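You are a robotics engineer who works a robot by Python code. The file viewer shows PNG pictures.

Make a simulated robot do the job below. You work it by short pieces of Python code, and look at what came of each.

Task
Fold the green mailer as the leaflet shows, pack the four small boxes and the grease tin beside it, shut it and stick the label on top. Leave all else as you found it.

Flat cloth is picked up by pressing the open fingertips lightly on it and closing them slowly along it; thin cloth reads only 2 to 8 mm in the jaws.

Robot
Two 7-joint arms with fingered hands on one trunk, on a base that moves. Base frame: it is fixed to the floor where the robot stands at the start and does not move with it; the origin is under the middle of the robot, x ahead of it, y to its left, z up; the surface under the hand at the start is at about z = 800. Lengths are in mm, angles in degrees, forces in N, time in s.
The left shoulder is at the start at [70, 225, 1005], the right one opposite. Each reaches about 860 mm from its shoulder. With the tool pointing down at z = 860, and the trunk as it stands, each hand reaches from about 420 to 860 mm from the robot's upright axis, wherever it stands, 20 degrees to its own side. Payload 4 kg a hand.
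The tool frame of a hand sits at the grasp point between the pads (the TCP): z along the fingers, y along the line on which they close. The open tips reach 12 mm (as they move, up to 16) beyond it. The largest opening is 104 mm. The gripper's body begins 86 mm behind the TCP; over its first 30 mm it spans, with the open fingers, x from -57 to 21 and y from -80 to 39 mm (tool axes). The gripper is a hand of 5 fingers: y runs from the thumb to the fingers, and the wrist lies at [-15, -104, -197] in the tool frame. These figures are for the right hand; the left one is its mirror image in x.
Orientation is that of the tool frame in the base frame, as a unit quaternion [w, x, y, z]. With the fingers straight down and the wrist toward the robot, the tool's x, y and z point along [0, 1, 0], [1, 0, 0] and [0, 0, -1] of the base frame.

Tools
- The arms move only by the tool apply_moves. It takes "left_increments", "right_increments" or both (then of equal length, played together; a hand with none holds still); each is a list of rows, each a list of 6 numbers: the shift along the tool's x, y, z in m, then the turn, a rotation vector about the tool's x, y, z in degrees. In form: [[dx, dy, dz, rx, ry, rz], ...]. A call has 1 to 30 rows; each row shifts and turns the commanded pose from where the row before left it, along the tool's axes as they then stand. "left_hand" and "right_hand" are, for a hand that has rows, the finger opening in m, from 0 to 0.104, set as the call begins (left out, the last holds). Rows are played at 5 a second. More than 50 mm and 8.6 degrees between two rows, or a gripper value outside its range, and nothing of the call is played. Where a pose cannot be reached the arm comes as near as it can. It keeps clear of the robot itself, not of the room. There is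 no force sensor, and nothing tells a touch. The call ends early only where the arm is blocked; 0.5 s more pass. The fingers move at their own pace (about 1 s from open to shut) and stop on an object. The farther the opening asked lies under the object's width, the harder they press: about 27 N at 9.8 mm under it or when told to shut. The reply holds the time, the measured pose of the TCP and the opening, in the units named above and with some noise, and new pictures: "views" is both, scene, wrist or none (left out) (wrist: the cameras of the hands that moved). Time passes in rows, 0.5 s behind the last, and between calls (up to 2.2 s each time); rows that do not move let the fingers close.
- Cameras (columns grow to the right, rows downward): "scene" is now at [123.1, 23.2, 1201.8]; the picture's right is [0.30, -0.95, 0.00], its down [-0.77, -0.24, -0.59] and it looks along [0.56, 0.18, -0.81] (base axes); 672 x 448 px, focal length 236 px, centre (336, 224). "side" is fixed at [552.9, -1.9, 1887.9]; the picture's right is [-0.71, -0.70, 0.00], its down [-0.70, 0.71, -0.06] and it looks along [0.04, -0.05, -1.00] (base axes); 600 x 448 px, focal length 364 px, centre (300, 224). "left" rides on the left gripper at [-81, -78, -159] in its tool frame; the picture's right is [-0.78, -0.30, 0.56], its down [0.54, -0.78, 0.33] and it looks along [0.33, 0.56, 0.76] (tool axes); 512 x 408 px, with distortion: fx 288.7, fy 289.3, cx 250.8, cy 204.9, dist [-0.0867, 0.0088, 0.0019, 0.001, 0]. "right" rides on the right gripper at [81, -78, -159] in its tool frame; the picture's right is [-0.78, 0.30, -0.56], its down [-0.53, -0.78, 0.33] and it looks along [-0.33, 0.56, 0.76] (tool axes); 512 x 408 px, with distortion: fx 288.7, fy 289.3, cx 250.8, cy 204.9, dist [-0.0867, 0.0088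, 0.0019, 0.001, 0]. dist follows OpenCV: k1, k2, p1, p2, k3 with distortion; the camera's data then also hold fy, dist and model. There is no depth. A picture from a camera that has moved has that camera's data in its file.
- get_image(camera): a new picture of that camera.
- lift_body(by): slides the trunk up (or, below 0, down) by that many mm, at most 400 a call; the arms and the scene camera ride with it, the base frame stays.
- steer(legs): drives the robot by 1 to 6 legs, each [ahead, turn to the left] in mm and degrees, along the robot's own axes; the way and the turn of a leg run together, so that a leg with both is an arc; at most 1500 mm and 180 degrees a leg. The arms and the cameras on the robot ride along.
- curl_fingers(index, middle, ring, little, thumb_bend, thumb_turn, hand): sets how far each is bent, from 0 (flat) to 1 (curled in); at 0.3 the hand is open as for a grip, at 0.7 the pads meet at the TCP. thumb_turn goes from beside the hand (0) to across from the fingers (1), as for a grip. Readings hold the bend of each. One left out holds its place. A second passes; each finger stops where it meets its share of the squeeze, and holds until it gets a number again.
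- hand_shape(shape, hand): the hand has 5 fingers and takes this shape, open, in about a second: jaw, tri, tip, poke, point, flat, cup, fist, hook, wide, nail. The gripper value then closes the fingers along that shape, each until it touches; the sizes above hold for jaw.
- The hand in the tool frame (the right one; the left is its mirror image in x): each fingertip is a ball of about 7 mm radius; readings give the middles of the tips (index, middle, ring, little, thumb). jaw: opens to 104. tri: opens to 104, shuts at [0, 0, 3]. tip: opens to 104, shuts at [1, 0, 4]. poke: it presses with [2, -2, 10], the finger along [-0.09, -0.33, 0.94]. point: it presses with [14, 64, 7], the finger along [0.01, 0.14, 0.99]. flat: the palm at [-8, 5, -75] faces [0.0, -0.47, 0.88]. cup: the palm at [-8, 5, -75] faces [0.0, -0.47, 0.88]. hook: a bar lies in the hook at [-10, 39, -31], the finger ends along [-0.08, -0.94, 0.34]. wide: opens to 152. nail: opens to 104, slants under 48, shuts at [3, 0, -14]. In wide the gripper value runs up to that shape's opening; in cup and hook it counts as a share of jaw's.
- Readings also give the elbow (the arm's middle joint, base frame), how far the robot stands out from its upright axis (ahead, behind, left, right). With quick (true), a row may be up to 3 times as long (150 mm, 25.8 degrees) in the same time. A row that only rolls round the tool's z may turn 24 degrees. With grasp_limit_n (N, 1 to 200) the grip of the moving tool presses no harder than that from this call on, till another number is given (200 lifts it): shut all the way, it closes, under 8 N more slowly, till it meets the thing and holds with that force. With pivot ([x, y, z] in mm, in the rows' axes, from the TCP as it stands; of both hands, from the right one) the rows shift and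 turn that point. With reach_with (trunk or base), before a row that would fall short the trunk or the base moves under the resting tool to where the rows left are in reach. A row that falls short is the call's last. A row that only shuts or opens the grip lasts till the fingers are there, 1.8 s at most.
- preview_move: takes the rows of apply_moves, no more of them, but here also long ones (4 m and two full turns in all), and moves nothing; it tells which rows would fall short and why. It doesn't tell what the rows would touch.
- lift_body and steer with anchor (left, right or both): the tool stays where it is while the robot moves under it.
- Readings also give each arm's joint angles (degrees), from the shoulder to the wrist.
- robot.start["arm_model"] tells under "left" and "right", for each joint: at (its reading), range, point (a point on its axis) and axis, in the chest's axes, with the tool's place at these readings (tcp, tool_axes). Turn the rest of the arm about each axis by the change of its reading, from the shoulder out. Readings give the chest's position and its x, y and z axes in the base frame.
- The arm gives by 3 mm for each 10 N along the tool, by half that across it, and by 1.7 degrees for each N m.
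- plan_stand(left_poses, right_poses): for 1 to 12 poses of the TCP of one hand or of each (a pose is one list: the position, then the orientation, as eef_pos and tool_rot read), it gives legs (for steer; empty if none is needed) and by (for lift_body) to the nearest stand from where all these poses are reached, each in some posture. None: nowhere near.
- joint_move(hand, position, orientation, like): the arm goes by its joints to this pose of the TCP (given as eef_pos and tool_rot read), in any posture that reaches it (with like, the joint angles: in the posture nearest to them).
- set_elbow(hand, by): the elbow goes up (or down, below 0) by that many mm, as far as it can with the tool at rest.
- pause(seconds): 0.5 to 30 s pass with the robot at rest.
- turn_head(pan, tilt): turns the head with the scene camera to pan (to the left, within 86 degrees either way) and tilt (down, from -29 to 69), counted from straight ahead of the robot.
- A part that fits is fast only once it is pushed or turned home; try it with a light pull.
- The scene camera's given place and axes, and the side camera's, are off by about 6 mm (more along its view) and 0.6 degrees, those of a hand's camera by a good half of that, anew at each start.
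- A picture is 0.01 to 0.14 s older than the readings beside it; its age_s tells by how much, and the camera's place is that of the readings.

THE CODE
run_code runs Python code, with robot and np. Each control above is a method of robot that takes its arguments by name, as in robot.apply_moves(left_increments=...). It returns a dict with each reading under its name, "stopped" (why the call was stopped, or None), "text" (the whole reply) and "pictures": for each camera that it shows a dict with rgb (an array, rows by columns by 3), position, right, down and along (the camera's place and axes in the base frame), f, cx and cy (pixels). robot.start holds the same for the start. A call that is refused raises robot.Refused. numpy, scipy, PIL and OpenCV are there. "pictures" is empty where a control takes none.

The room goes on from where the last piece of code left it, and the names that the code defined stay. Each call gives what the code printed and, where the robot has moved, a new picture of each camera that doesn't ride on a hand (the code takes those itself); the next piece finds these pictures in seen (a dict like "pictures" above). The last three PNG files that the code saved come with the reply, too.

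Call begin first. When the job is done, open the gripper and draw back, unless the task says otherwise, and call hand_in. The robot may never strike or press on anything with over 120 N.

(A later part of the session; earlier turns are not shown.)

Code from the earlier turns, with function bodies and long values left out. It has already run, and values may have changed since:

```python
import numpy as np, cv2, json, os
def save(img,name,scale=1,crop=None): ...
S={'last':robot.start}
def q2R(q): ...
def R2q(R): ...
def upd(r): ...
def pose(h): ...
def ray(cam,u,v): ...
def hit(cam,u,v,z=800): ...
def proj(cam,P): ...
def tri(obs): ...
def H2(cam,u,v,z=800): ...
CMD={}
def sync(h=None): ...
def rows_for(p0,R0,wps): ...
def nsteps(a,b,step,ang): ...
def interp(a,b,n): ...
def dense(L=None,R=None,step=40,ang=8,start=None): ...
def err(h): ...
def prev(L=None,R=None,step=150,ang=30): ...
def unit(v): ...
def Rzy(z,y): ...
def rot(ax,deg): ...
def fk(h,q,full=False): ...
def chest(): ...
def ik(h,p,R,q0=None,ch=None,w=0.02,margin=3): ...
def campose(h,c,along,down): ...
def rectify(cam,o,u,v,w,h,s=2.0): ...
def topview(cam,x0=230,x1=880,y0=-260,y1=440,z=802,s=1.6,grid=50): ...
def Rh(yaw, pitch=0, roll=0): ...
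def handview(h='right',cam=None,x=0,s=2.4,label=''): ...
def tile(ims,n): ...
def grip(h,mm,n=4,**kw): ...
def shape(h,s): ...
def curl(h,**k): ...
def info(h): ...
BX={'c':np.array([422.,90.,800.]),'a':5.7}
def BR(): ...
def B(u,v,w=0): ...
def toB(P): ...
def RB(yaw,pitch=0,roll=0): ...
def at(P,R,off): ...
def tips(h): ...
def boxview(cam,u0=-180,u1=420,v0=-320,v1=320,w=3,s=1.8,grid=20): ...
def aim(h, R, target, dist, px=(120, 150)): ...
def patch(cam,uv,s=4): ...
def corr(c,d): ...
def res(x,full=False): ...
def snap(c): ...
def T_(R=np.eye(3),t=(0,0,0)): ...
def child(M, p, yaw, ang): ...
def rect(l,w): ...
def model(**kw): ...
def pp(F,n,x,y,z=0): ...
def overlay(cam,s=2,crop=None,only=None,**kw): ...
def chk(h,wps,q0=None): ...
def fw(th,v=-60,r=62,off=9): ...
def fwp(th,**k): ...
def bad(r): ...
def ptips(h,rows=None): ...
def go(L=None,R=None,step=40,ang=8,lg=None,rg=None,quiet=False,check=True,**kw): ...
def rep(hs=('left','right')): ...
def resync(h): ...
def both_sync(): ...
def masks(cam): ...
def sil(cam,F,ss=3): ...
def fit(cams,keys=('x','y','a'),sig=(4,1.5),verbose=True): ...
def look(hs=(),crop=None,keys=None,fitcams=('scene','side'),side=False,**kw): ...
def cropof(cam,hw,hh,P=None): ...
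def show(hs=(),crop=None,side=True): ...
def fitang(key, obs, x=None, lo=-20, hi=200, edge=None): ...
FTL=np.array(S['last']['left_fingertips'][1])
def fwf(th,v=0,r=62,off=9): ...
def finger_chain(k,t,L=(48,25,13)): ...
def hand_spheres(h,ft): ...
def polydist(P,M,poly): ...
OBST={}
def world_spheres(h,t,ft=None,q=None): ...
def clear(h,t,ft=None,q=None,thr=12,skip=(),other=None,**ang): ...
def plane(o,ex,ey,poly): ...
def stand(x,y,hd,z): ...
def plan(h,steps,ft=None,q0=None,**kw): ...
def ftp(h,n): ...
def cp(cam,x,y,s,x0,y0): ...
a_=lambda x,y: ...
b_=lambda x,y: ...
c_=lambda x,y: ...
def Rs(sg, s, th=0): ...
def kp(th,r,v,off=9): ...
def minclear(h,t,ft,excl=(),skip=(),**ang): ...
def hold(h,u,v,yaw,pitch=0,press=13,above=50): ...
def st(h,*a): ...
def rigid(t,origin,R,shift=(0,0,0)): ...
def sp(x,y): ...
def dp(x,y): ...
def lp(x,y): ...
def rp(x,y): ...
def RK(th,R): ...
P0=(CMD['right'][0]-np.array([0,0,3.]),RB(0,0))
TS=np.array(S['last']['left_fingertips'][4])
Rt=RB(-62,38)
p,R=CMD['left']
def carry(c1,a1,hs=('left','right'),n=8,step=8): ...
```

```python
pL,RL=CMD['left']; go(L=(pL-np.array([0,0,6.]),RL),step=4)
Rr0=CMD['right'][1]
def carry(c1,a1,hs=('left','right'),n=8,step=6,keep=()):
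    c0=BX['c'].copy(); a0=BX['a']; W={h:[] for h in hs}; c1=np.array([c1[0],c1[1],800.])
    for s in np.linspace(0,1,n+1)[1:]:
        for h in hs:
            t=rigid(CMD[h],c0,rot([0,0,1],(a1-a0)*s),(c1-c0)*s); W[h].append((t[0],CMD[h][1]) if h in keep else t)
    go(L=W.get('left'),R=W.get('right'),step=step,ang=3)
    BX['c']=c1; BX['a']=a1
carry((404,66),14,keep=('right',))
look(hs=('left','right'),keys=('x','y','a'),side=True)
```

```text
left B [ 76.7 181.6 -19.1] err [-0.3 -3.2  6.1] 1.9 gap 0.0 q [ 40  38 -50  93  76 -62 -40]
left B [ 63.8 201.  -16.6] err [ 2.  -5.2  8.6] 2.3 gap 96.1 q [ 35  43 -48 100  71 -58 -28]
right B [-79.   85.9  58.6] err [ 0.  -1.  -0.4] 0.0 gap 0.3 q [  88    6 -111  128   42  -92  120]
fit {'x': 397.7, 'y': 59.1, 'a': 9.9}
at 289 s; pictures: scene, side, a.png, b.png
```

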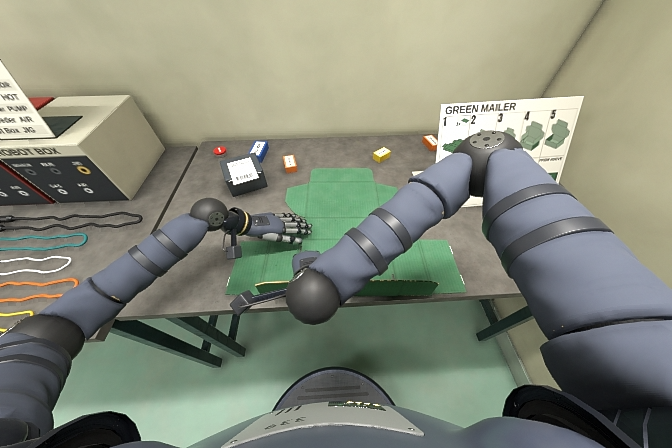

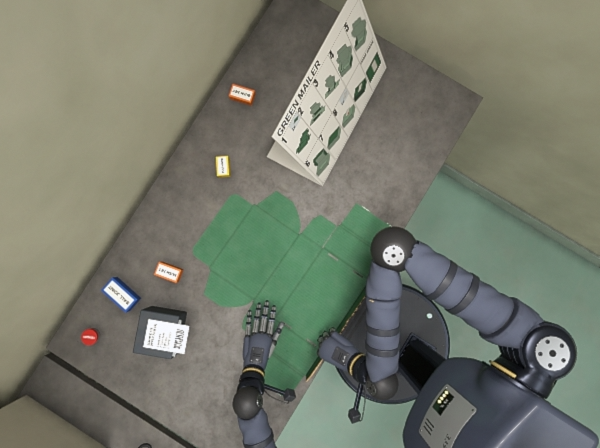

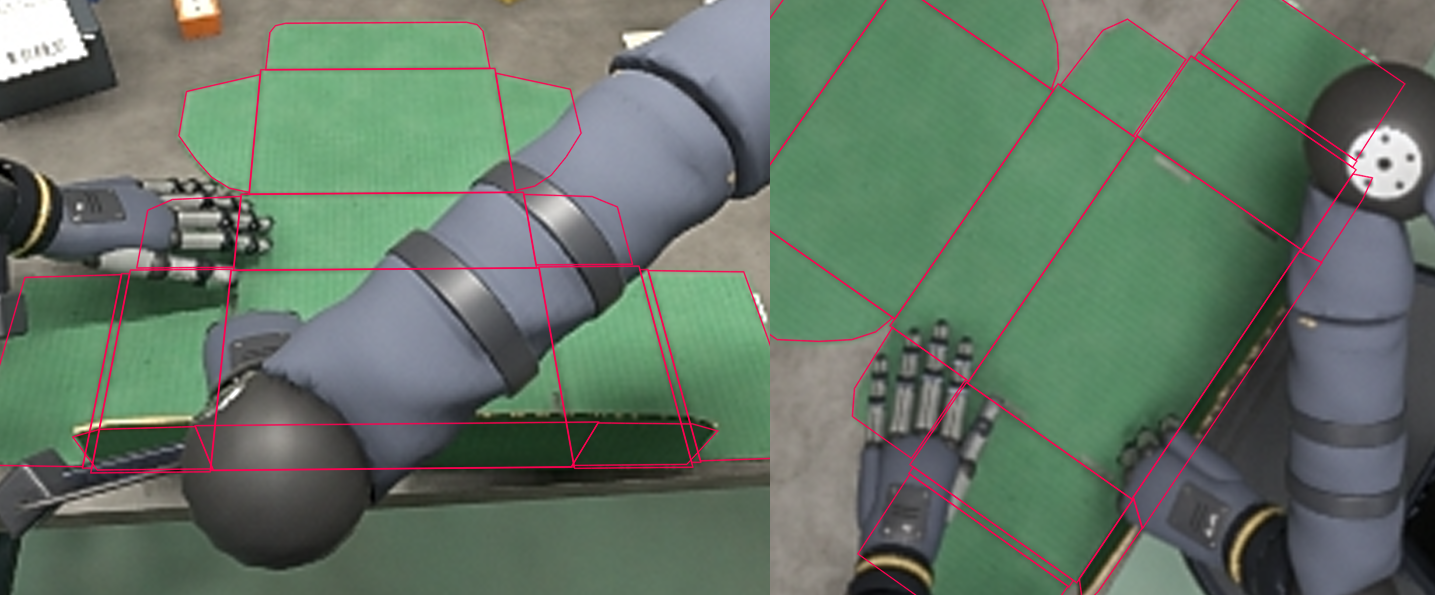

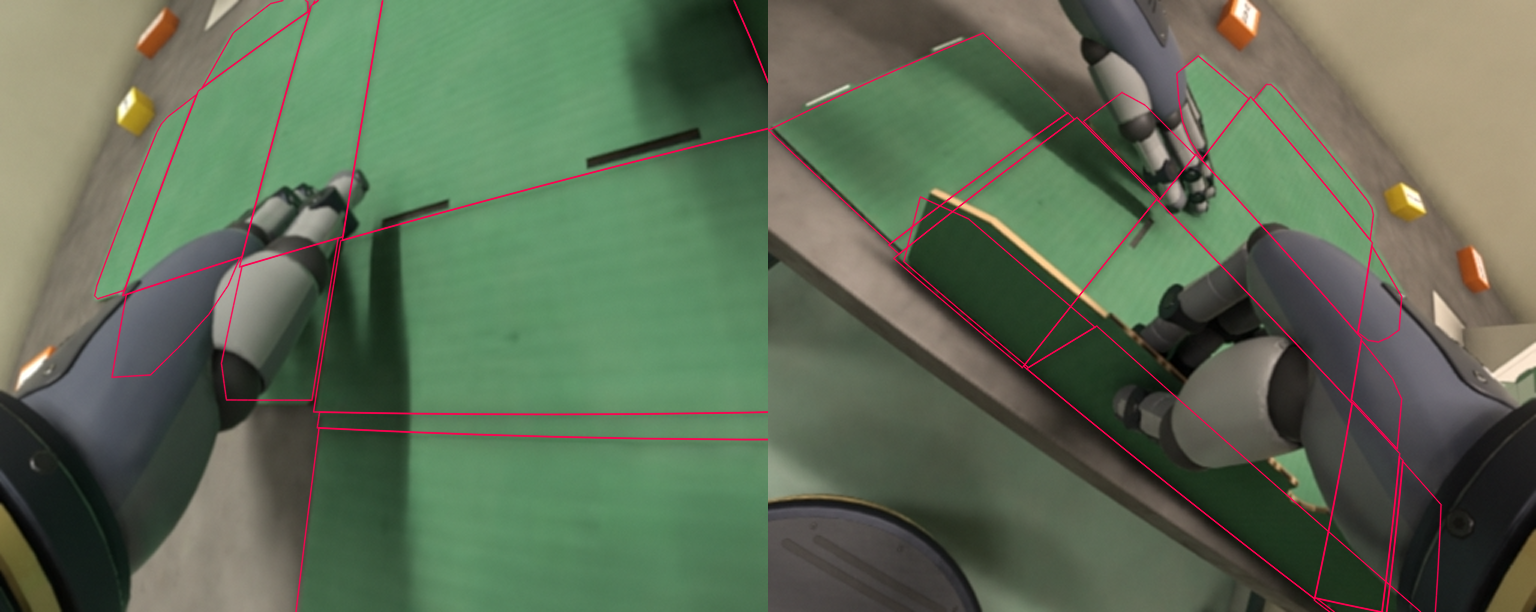

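```python
pL,RL=CMD['left']; go(L=(pL+np.array([0,0,30.]),RL),step=10); go(L=(B(150,260,120),RB(-62,38)))
shape('left','jaw'); upd(robot.pause(seconds=1.5))
curl('left',index=0,middle=0,ring=0,little=0,thumb_bend=0.75,thumb_turn=1.0); upd(robot.pause(seconds=1.5)); info('left')
P0=CMD['right']
go(R=(P0[0]+BR()@np.array([2,-10,52]),rot(BR()[:,0],7)@rot(BR()[:,1],2)@P0[1]),step=5,ang=2)
info('left'); TS=np.array(S['last']['left_fingertips'][4]); Rt=RB(-62,38)
go(L=[at(B(195,225,100),Rt,TS)]); go(L=at(B(203,212,35),Rt,TS),step=15); st('left')
look(hs=('left','right'),side=True)
```

```text
left B [ 71.2 194.2   5.9] err [ 0.1 -1.2  1.1] 0.1 gap 96.1 q [ 38  43 -48 102  70 -63 -25]
left B [148.2 258.2 121.7] err [-1.8 -1.8  1.7] 0.3 gap 96.1 q [ 30  44 -22  86 114 -57 -65]
fingers 72.0 [0.08, 0.0, 0.0, 0.0, 0.81, 0.83] [[-10.1, 85.2, -13.3], [11.5, 106.0, -18.2], [32.6, 96.7, -23.8], [53.5, 77.9, -38.2], [-4.1, -0.2, 0.9]]
right B [-77.8  80.1 111.5] err [ 0.8 -0.2  0.5] 0.3 gap 0.3 q [  92   14 -104  135   45  -89  119]
fingers 94.9 [0.0, 0.0, 0.0, 0.0, 0.33, 0.83] [[-11.1, 95.7, -23.4], [11.5, 106.0, -18.2], [32.6, 96.7, -23.8], [53.5, 77.9, -38.2], [-5.9, -9.6, 3.8]]
left B [200.5 221.4 109.2] err [-2.2 -1.8  0.3] 0.3 gap 95.2 q [ 39  35 -27  74 109 -58 -67]
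left B [211.1 207.6  44.5] err [ 0.4 -2.5  0.6] 0.3 gap 95.5 q [ 38  30 -28  65 110 -57 -77]
[ 0.4 -2.5  0.6] 0.3 [[230.3, 147.8, 124.0], [203.4, 209.5, 35.6]] [-5.9, -9.6, 3.8]
at 303 s; pictures: scene, side, a.png, b.png
```

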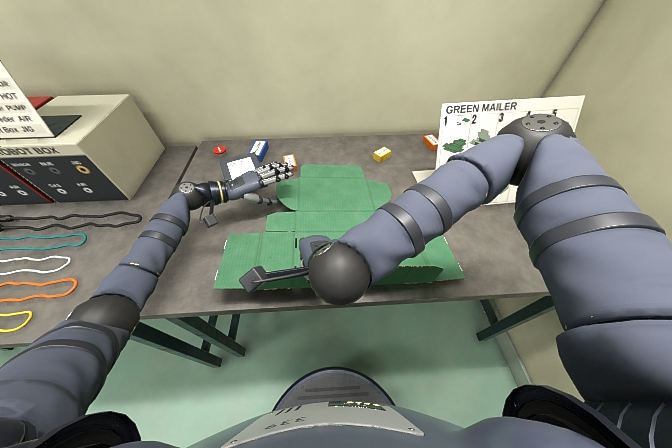

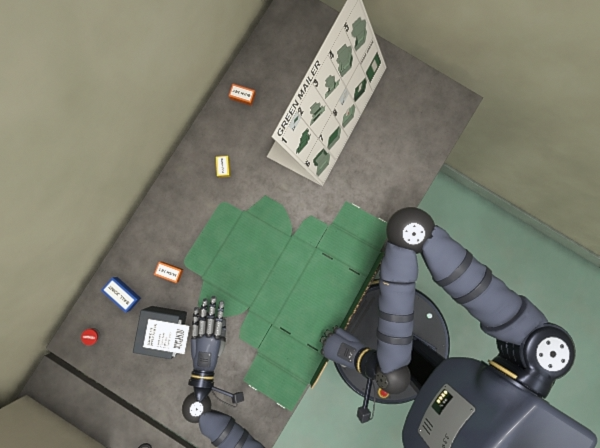

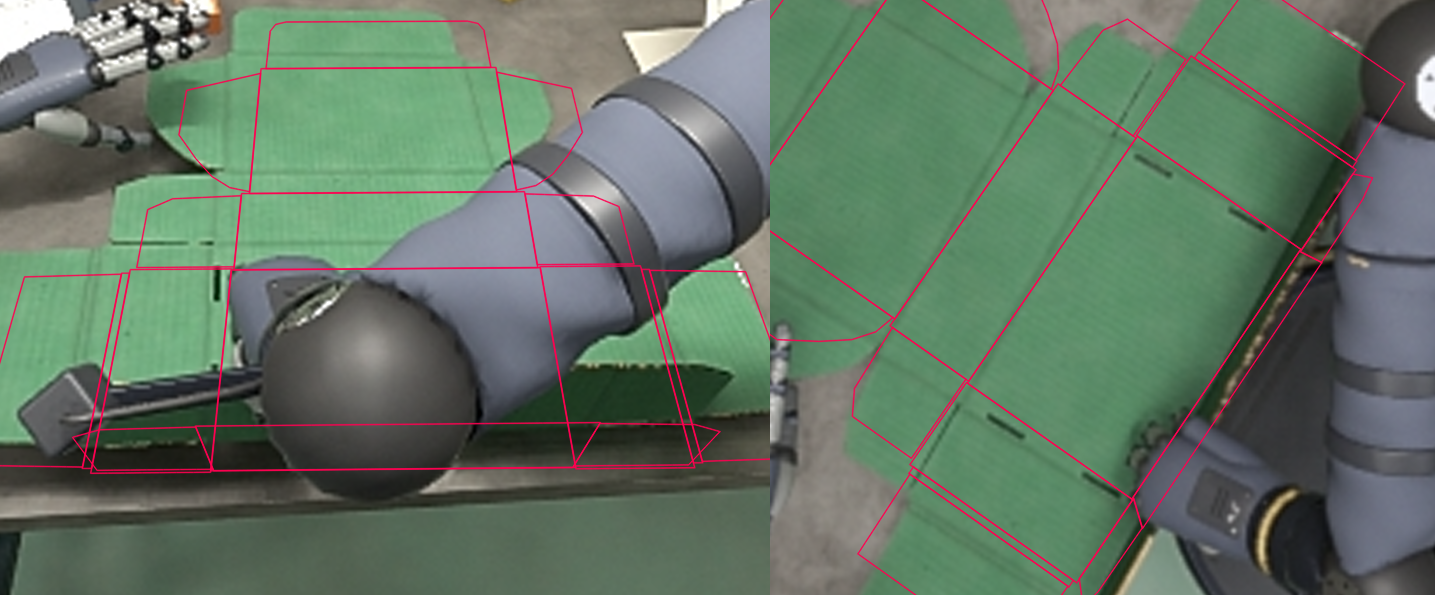

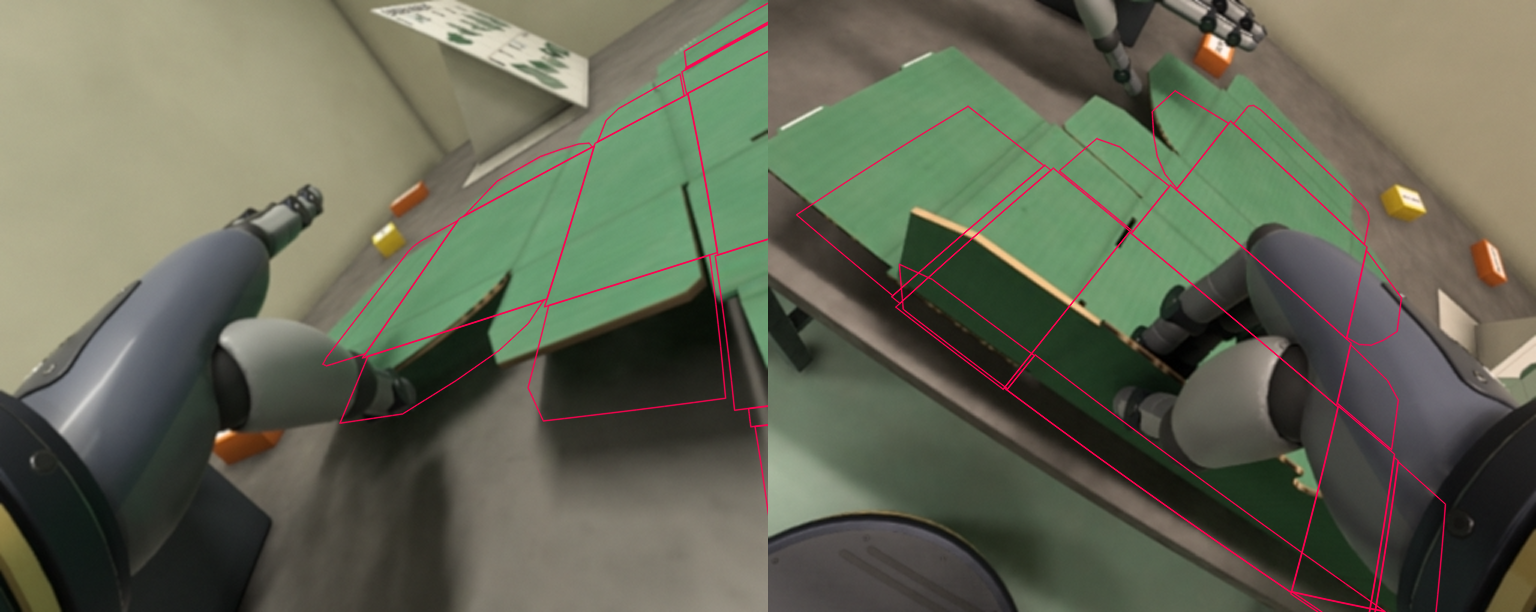

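```python
for n,o in dict(flap=[lp(383,369),sp(149,110),rp(1149,73)],flapfar=[sp(151,71),rp(1165,54)],notch=[lp(510,271),sp(220,170),rp(1173,150)],ear=[lp(499,362),sp(115,187),rp(1096,96)]).items():
    P,e=tri(o); print(n,toB(P),e)
info('left')
save(S['im']['right']['rgb'],'c.png',6,(170,0,340,120))
```

```text
flap [213.35 203.73  46.8 ] [8.2, 7.2, 2.8]
flapfar [296.25 218.66  27.53] [0.8, 0.8]
notch [162.4  140.58  35.46] [0.9, 1.9, 2.1]
ear [136.65 219.88  45.23] [0.8, 0.8, 1.3]
fingers 95.5 [0.0, 0.0, 0.0, 0.0, 0.33, 0.83] [[-11.0, 97.6, -25.0], [11.5, 106.0, -18.2], [32.6, 96.7, -23.8], [54.0, 77.9, -38.0], [-5.9, -9.6, 3.8]]
at 303 s; pictures: c.png
```

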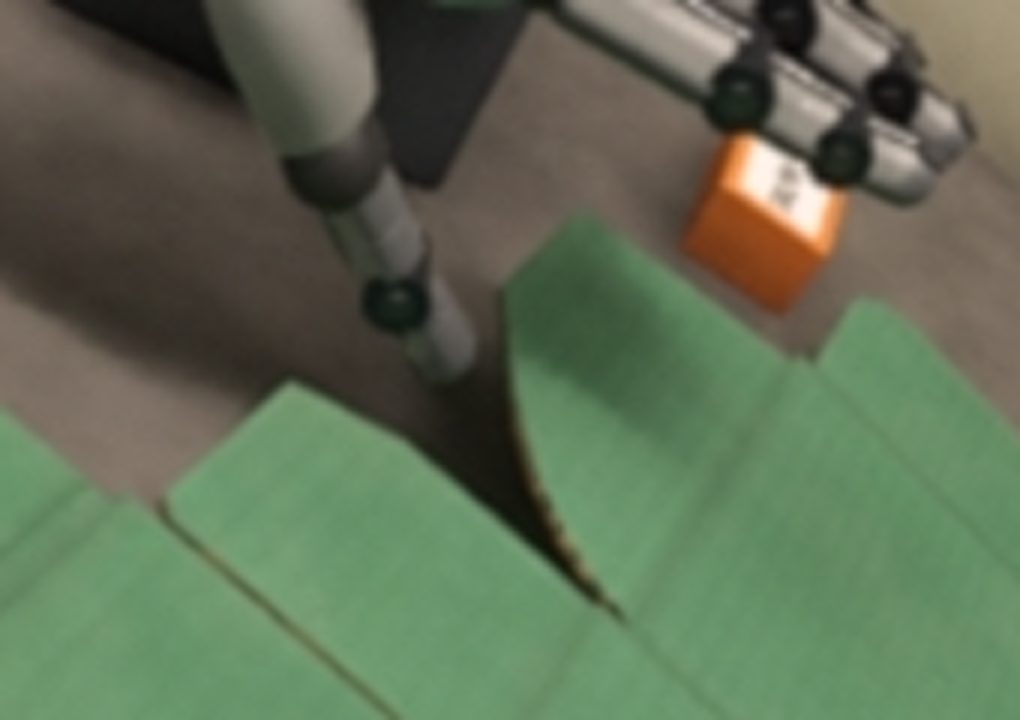

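```python
r6=lambda x,y:cp(S['im']['right'],x,y,6,170,0)
p,R=pose('left')
for n,o in dict(MCP=[r6(333,172),sp(91,134),lp(364,388)],IP=[r6(408,295),sp(124,139),lp(392,392)],tip=[r6(443,352),sp(141,139)]).items():
    P,e=tri(o); print(n,toB(P),R.T@(P-p),e)
save(handview('left',S['im']['right'],s=4),'a.png')
```

```text
MCP [173.3  241.73  65.44] [-17.41 -24.98 -45.82] [1.9, 2.6, 4.3]
IP [189.48 221.15  44.33] [-12.76 -17.53 -13.37] [1.4, 1.6, 2.5]
tip [201.96 210.94  32.45] [ -6.52 -13.05   5.13] [1.1, 1.1]
at 303 s; pictures: a.png
```

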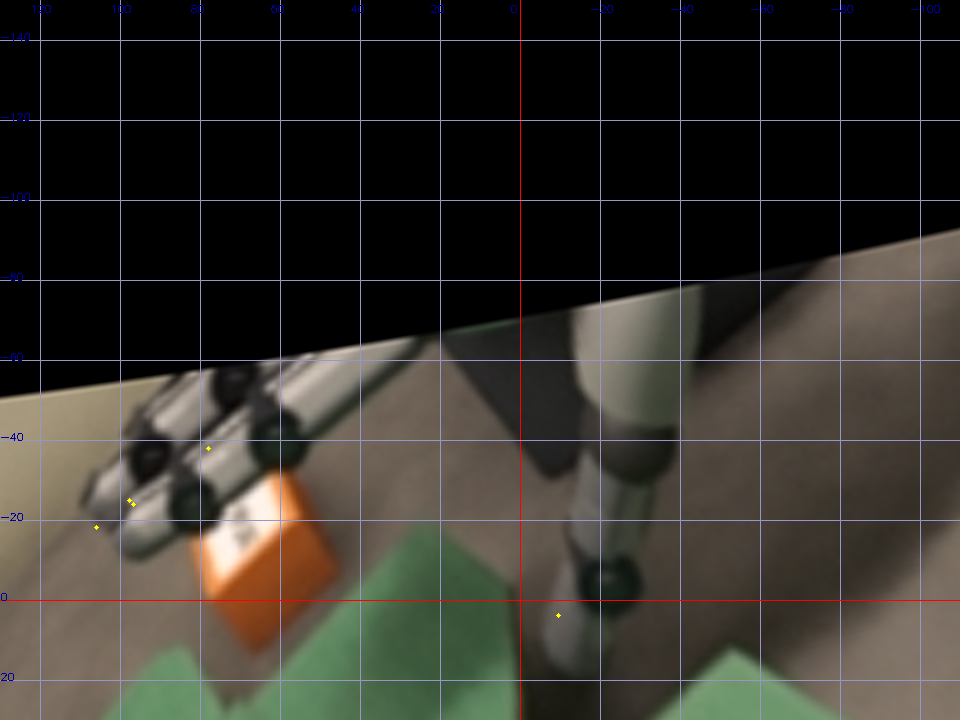

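```python
p,R=CMD['left']; go(L=(p+BR()@np.array([-10,45,30]),R),step=20)
shape('left','jaw'); grip('left',45,5); info('left')
OBST['tmpSide']=plane(B(75,135,40),BR()@np.array([-20,170,17]),BR()@np.array([-168,-20,12]),[(0,0),(175,0),(175,170),(0,170)])
OBST['tmpEar']=plane(B(162,145,35),BR()@np.array([-10,80,8]),BR()@np.array([-80,-10,6]),[(0,0),(80,10),(80,80),(0,80)])
OBST['tmpFlap']=plane(B(162,141,35),BR()@np.array([160,20,-14]),BR()@np.array([-8,70,7]),[(2,0),(20,35),(42,52),(72,71),(132,71),(156,0)])
for yaw,pi in ((-62,45),(-72,45),(-72,50)):
    Rp=RB(yaw,pi); hd=BR().T@Rp[:,2]; hd[2]=0; hd=unit(hd)
    plan('left',[((B(*(np.array([232,187,33])-hd*d)),Rp),{}) for d in (60,30,0)],thr=20,skip=list(model().keys()))
```

```text
left B [200.7 254.7  75. ] err [ 0.1 -0.4  1.1] 0.3 gap 95.9 q [ 38  35 -25  68 112 -61 -75]
jaw 45.6 [0.53, 0.53, 0.53, 0.52, 0.51, 1.0] [[-6.1, 29.2, 4.0], [11.3, 29.5, 3.9], [27.0, 30.1, 0.0], [43.0, 33.0, -12.6], [0.8, -30.5, 2.0]]
[204 240  33] [ 34  28 -21  58 117 -63 -89]  table:thumbT+2,thumbM+7 tmpFlap:middleT+7,indexT+8,ringT+15
[218 213  33] [ 37  25 -22  56 115 -61 -89]  table:thumbT+2,thumbM+7 tmpSide:cam+14 tmpFlap:indexT+9,middleT+10,ringT+14
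[232 187  33] [ 39  22 -24  54 114 -60 -89]  table:thumbT+2,thumbM+7 tmpSide:cam+13 tmpFlap:thumbM+10,thumbT+11,indexT+13
[213 244  33] [ 47  24 -23  36 117 -80 -99]  table:thumbT+2,thumbM+7 prTop:palm+9,cuff+14,littleT+17 tmpFlap:indexT+8,middleT+8,ringT+14
[223 216  33] [ 48  21 -24  36 116 -77 -98]  table:thumbT+2,thumbM+7 prTop:cuff+6,palm+8 tmpFlap:indexT+9,middleT+10,ringT+14
[232 187  33] [ 49  18 -25  35 115 -75 -98]  table:thumbT+2,thumbM+7 prTop:cuff+8,palm+12 tmpFlap:thumbM+9,thumbT+11,indexT+12
[213 244  33] [  49   22  -21   29  119  -84 -104]  table:thumbT+0,thumbM+4 prTop:palm+4,cuff+14,littleT+17 tmpFlap:indexT+10,middleT+10,ringT+16
[223 216  33] [  49   19  -22   29  119  -81 -103]  table:thumbT+0,thumbM+4 prTop:cuff+3,palm+4 tmpFlap:indexT+11,middleT+12,ringT+16
[232 187  33] [  50   16  -22   28  118  -78 -104]  table:thumbT+0,thumbM+4 prTop:cuff+4,palm+8 tmpFlap:thumbM+12,thumbT+13,indexT+14
at 307 s; pictures: scene, side
```

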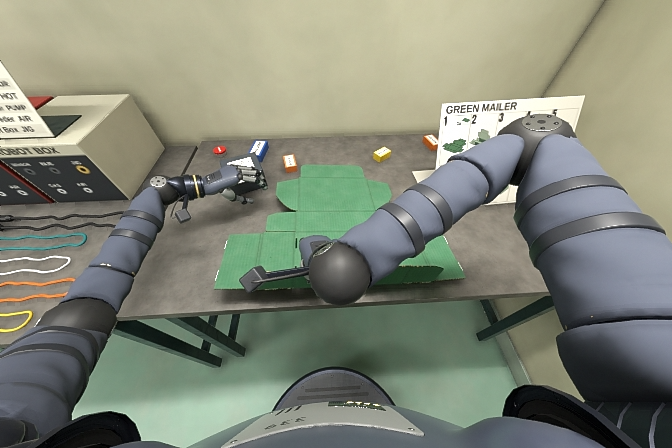

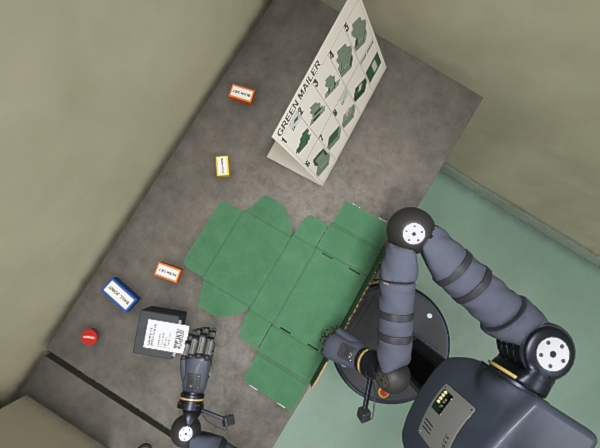

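```python
Rp=RB(-63,47); hd=BR().T@Rp[:,2]; hd[2]=0; hd=unit(hd); G=np.array([231,184,36.])
go(L=[(B(*(G-hd*65+[0,0,30])),Rp),(B(*(G-hd*60)),Rp)],step=15)
go(L=(B(*G),Rp),step=8); st('left')
look(hs=('left','right'),side=True)
save(S['im']['right']['rgb'],'c.png',6,(170,0,340,120))
```

```text
left B [201.5 236.5  36.5] err [-2.2 -0.9  0.5] 0.3 gap 45.7 q [ 34  28 -21  57 119 -65 -91]
left B [230.3 183.5  35.9] err [-0.7 -0.5 -0.1] 0.3 gap 45.7 q [ 39  22 -23  53 116 -61 -91]
[-0.7 -0.5 -0.1] 0.3 [[235.2, 160.3, 54.4], [222.2, 201.2, 12.3]] [0.8, -30.5, 2.0]
at 311 s; pictures: scene, side, a.png, b.png, c.png
```

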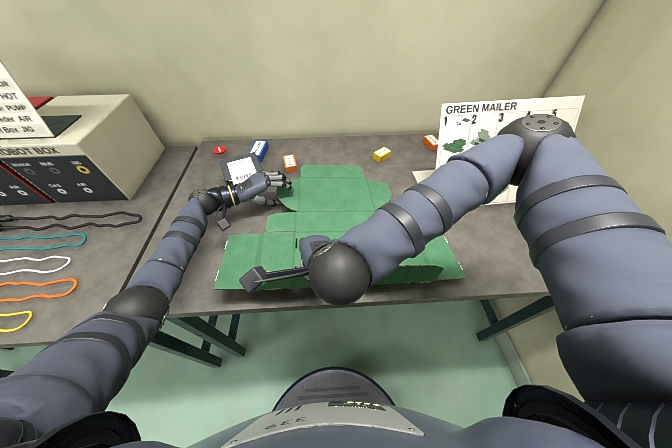

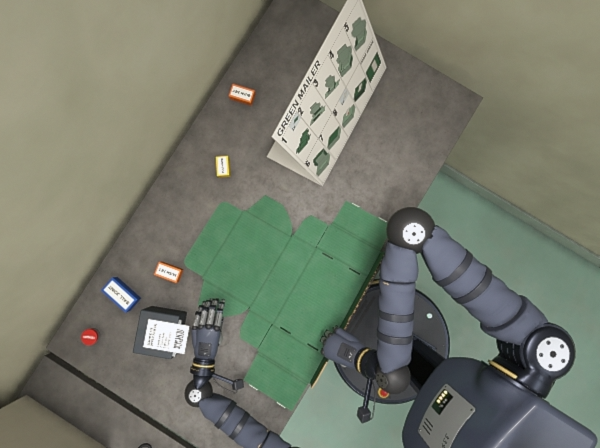

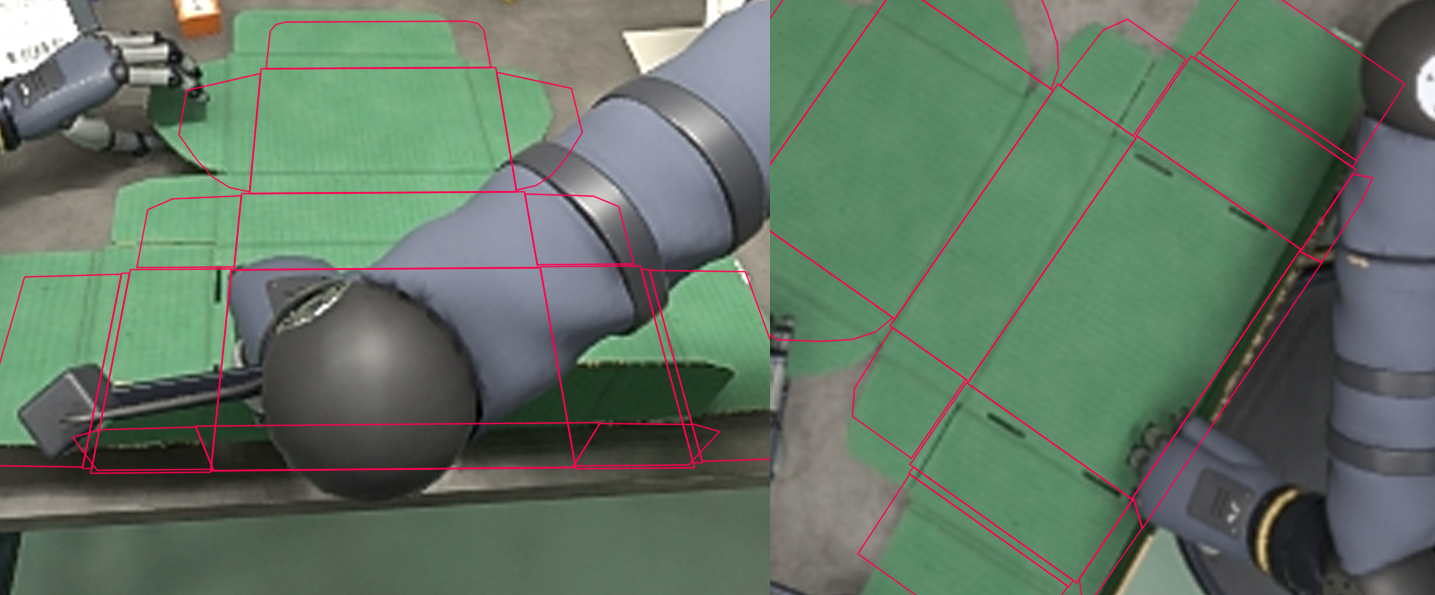

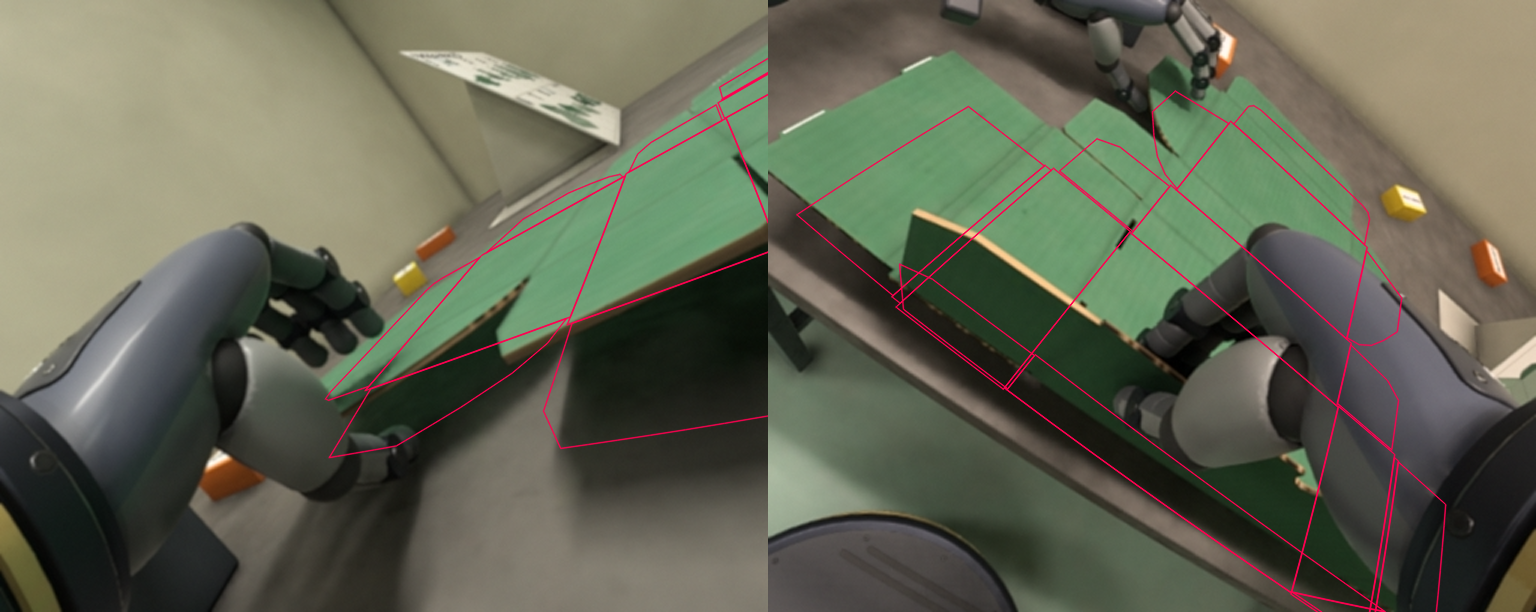

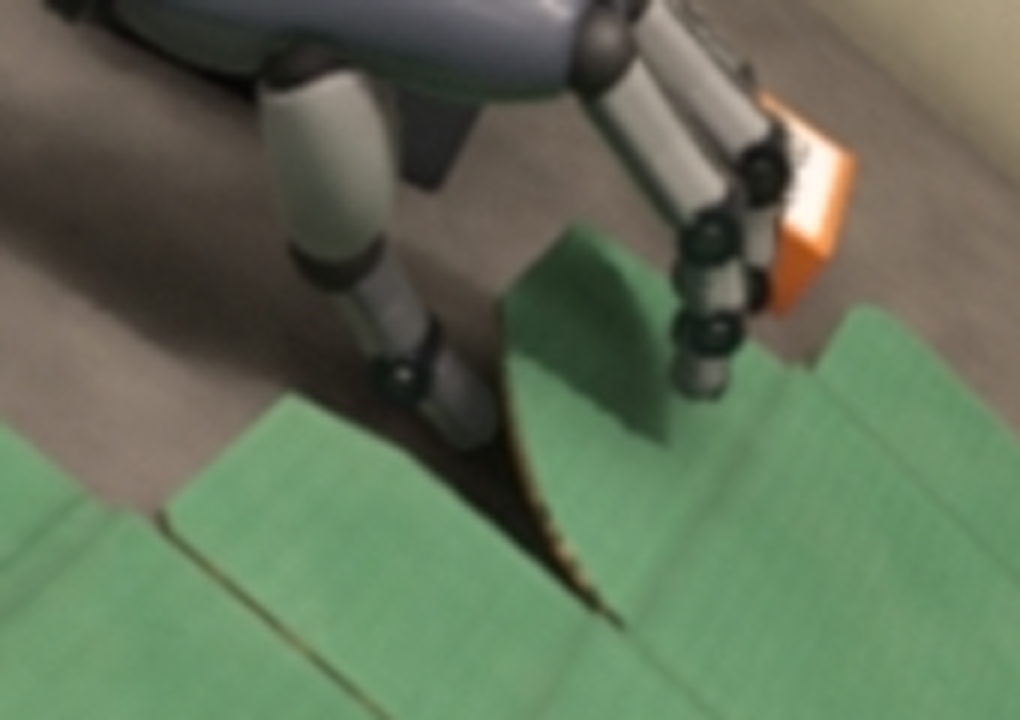

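```python
G2=G+hd*7+np.array([0,0,-1])
go(L=(B(*G2),Rp),step=5,quiet=True)
grip('left',20,4,grasp_limit_n=6); grip('left',3,5); info('left')
c1=snap('right')
go(R=(P0[0]+BR()@np.array([0,-2,2]),P0[1]),step=5,ang=2); info('left')
for k in ('tmpSide','tmpEar','tmpFlap'): OBST.pop(k)
BX['a']=15; BX['c']=np.array([405.,68,800])
look(hs=('left','right'),keys=('x','y','a'),side=True)
save(np.hstack([cv2.resize(c['rgb'][0:120,170:340],None,fx=5,fy=5,interpolation=cv2.INTER_CUBIC) for c in (c1,S['im']['right'])]),'c.png')
```

```text
jaw 11.9 [0.68, 0.66, 0.68, 0.69, 0.66, 1.0] [[-5.8, 10.6, 2.7], [10.8, 12.0, 4.4], [27.0, 10.3, -0.8], [41.3, 10.0, -12.1], [0.8, -8.8, 2.4]]
right B [-79.9  88.1  61.1] err [ 0.6 -0.2  0.1] 0.3 gap 0.3 q [  88    6 -110  128   43  -93  120]
jaw 8.2 [0.71, 0.68, 0.68, 0.7, 0.68, 1.0] [[-6.1, 7.0, 1.8], [11.7, 10.7, 3.7], [27.5, 10.3, 0.4], [43.0, 8.7, -11.5], [0.0, -10.4, 3.2]]
fit {'x': 405.8, 'y': 74.8, 'a': 13.6}
at 318 s; pictures: scene, side, a.png, b.png, c.png
```

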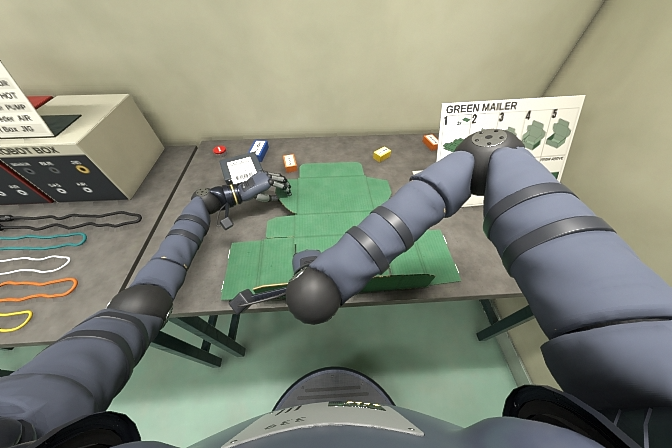

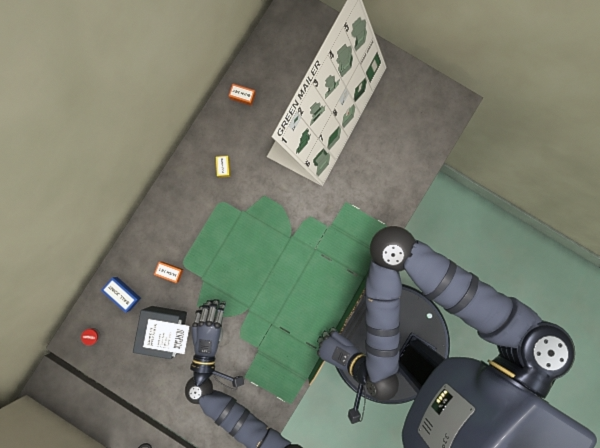

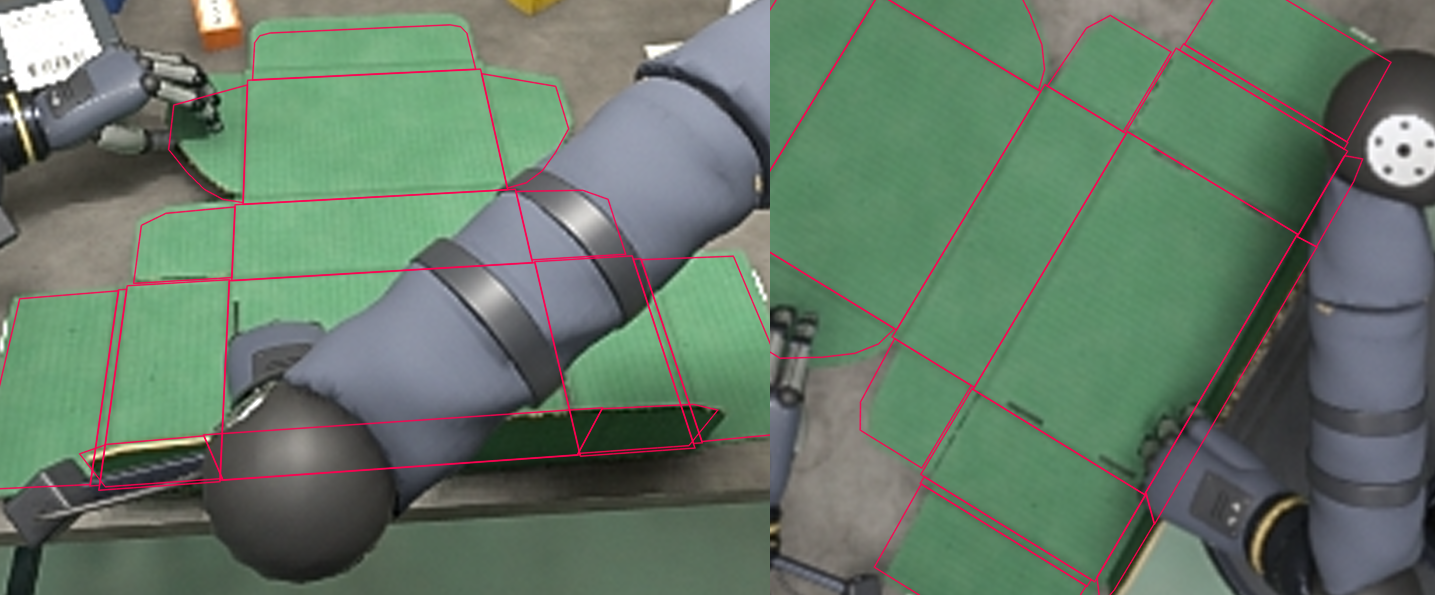

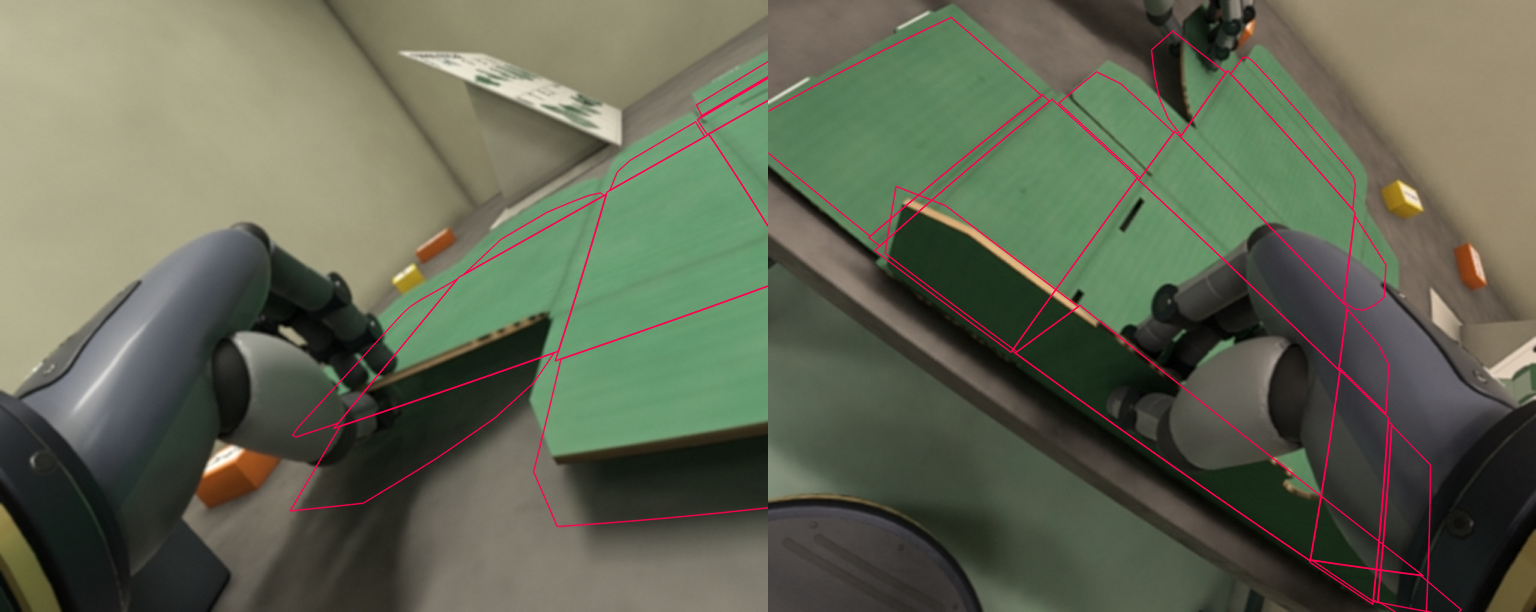

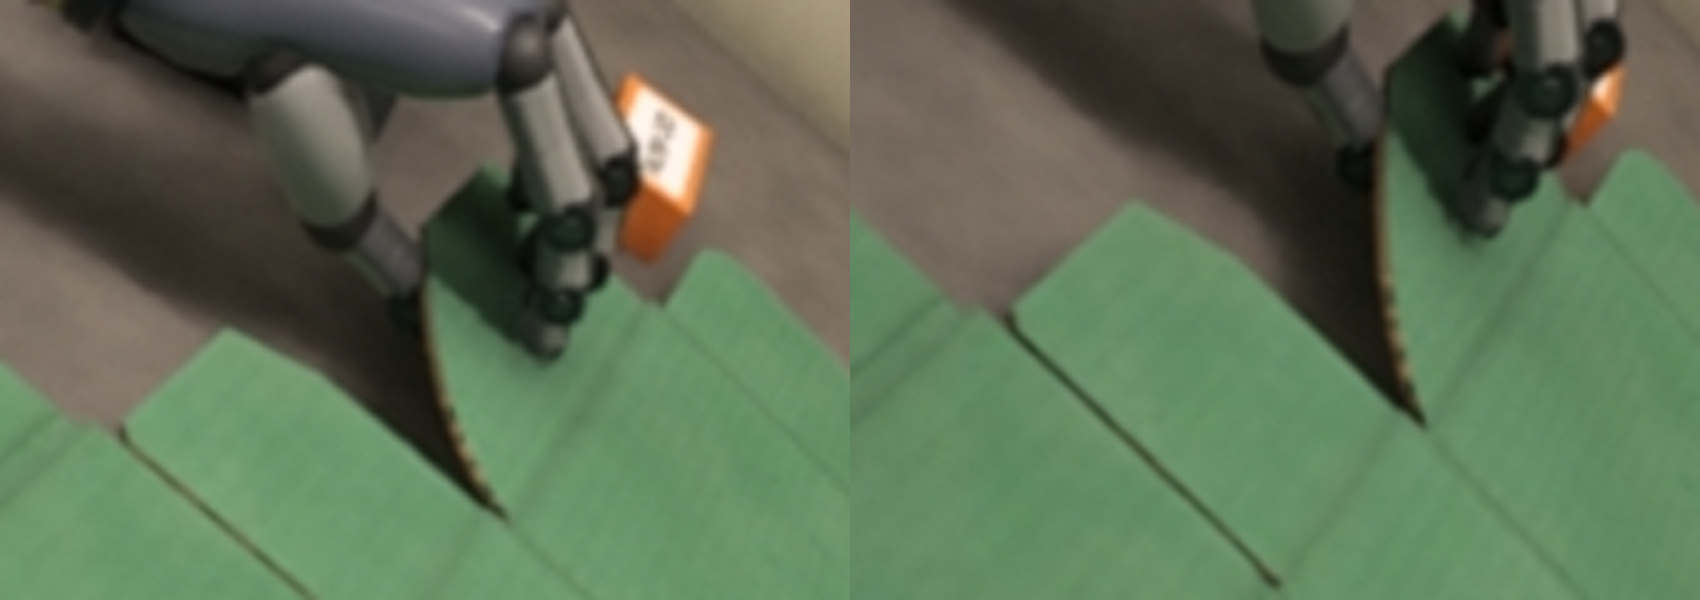

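```python
grip('right',45,4,grasp_limit_n=200)
p,R=CMD['right']; go(R=(p+np.array([0,0,65.]),R),step=20)
go(R=[(B(-50,-10,135),RB(25,3)),(B(0,-95,125),RB(88,5))])
shape('right','flat'); upd(robot.pause(seconds=0.6))
hold('right',15,15,90,5,press=15)
look(hs=('left','right'),keys=('x','y','a','K','LID'),side=True,K=3,LID=3,DL=18); info('left'); rep(['left'])
```

```text
right B [-86.1  81.1 126.7] err [0.3 1.2 0.7] 0.3 gap 44.1 q [  95    7 -102  131   53  -96  118]
right B [  0.4 -94.7 125. ] err [0.4 0.3 0. ] 0.2 gap 44.1 q [  99   56 -110  113  122  -44  -51]
right B [  3.3 -87.3 -30. ] err [-0.7  1.3  4.9] 2.1 gap 0.0 q [  78   49 -111  100  123  -33  -70]
fit {'x': 407.7, 'y': 66.9, 'a': 15.7, 'K': 4.7, 'LID': -0.0}
jaw 6.2 [0.71, 0.7, 0.69, 0.7, 0.68, 1.0] [[-5.6, 6.4, 1.5], [11.5, 8.6, 2.2], [28.1, 9.8, -0.5], [42.1, 7.6, -11.9], [0.9, -10.4, 3.9]]
left B [237.6 147.1  35.1] err [-1.6 -1.5  0.1] 0.5 gap 6.2 q [ 40  21 -24  52 116 -61 -92]
at 329 s; pictures: scene, side, a.png, b.png
```

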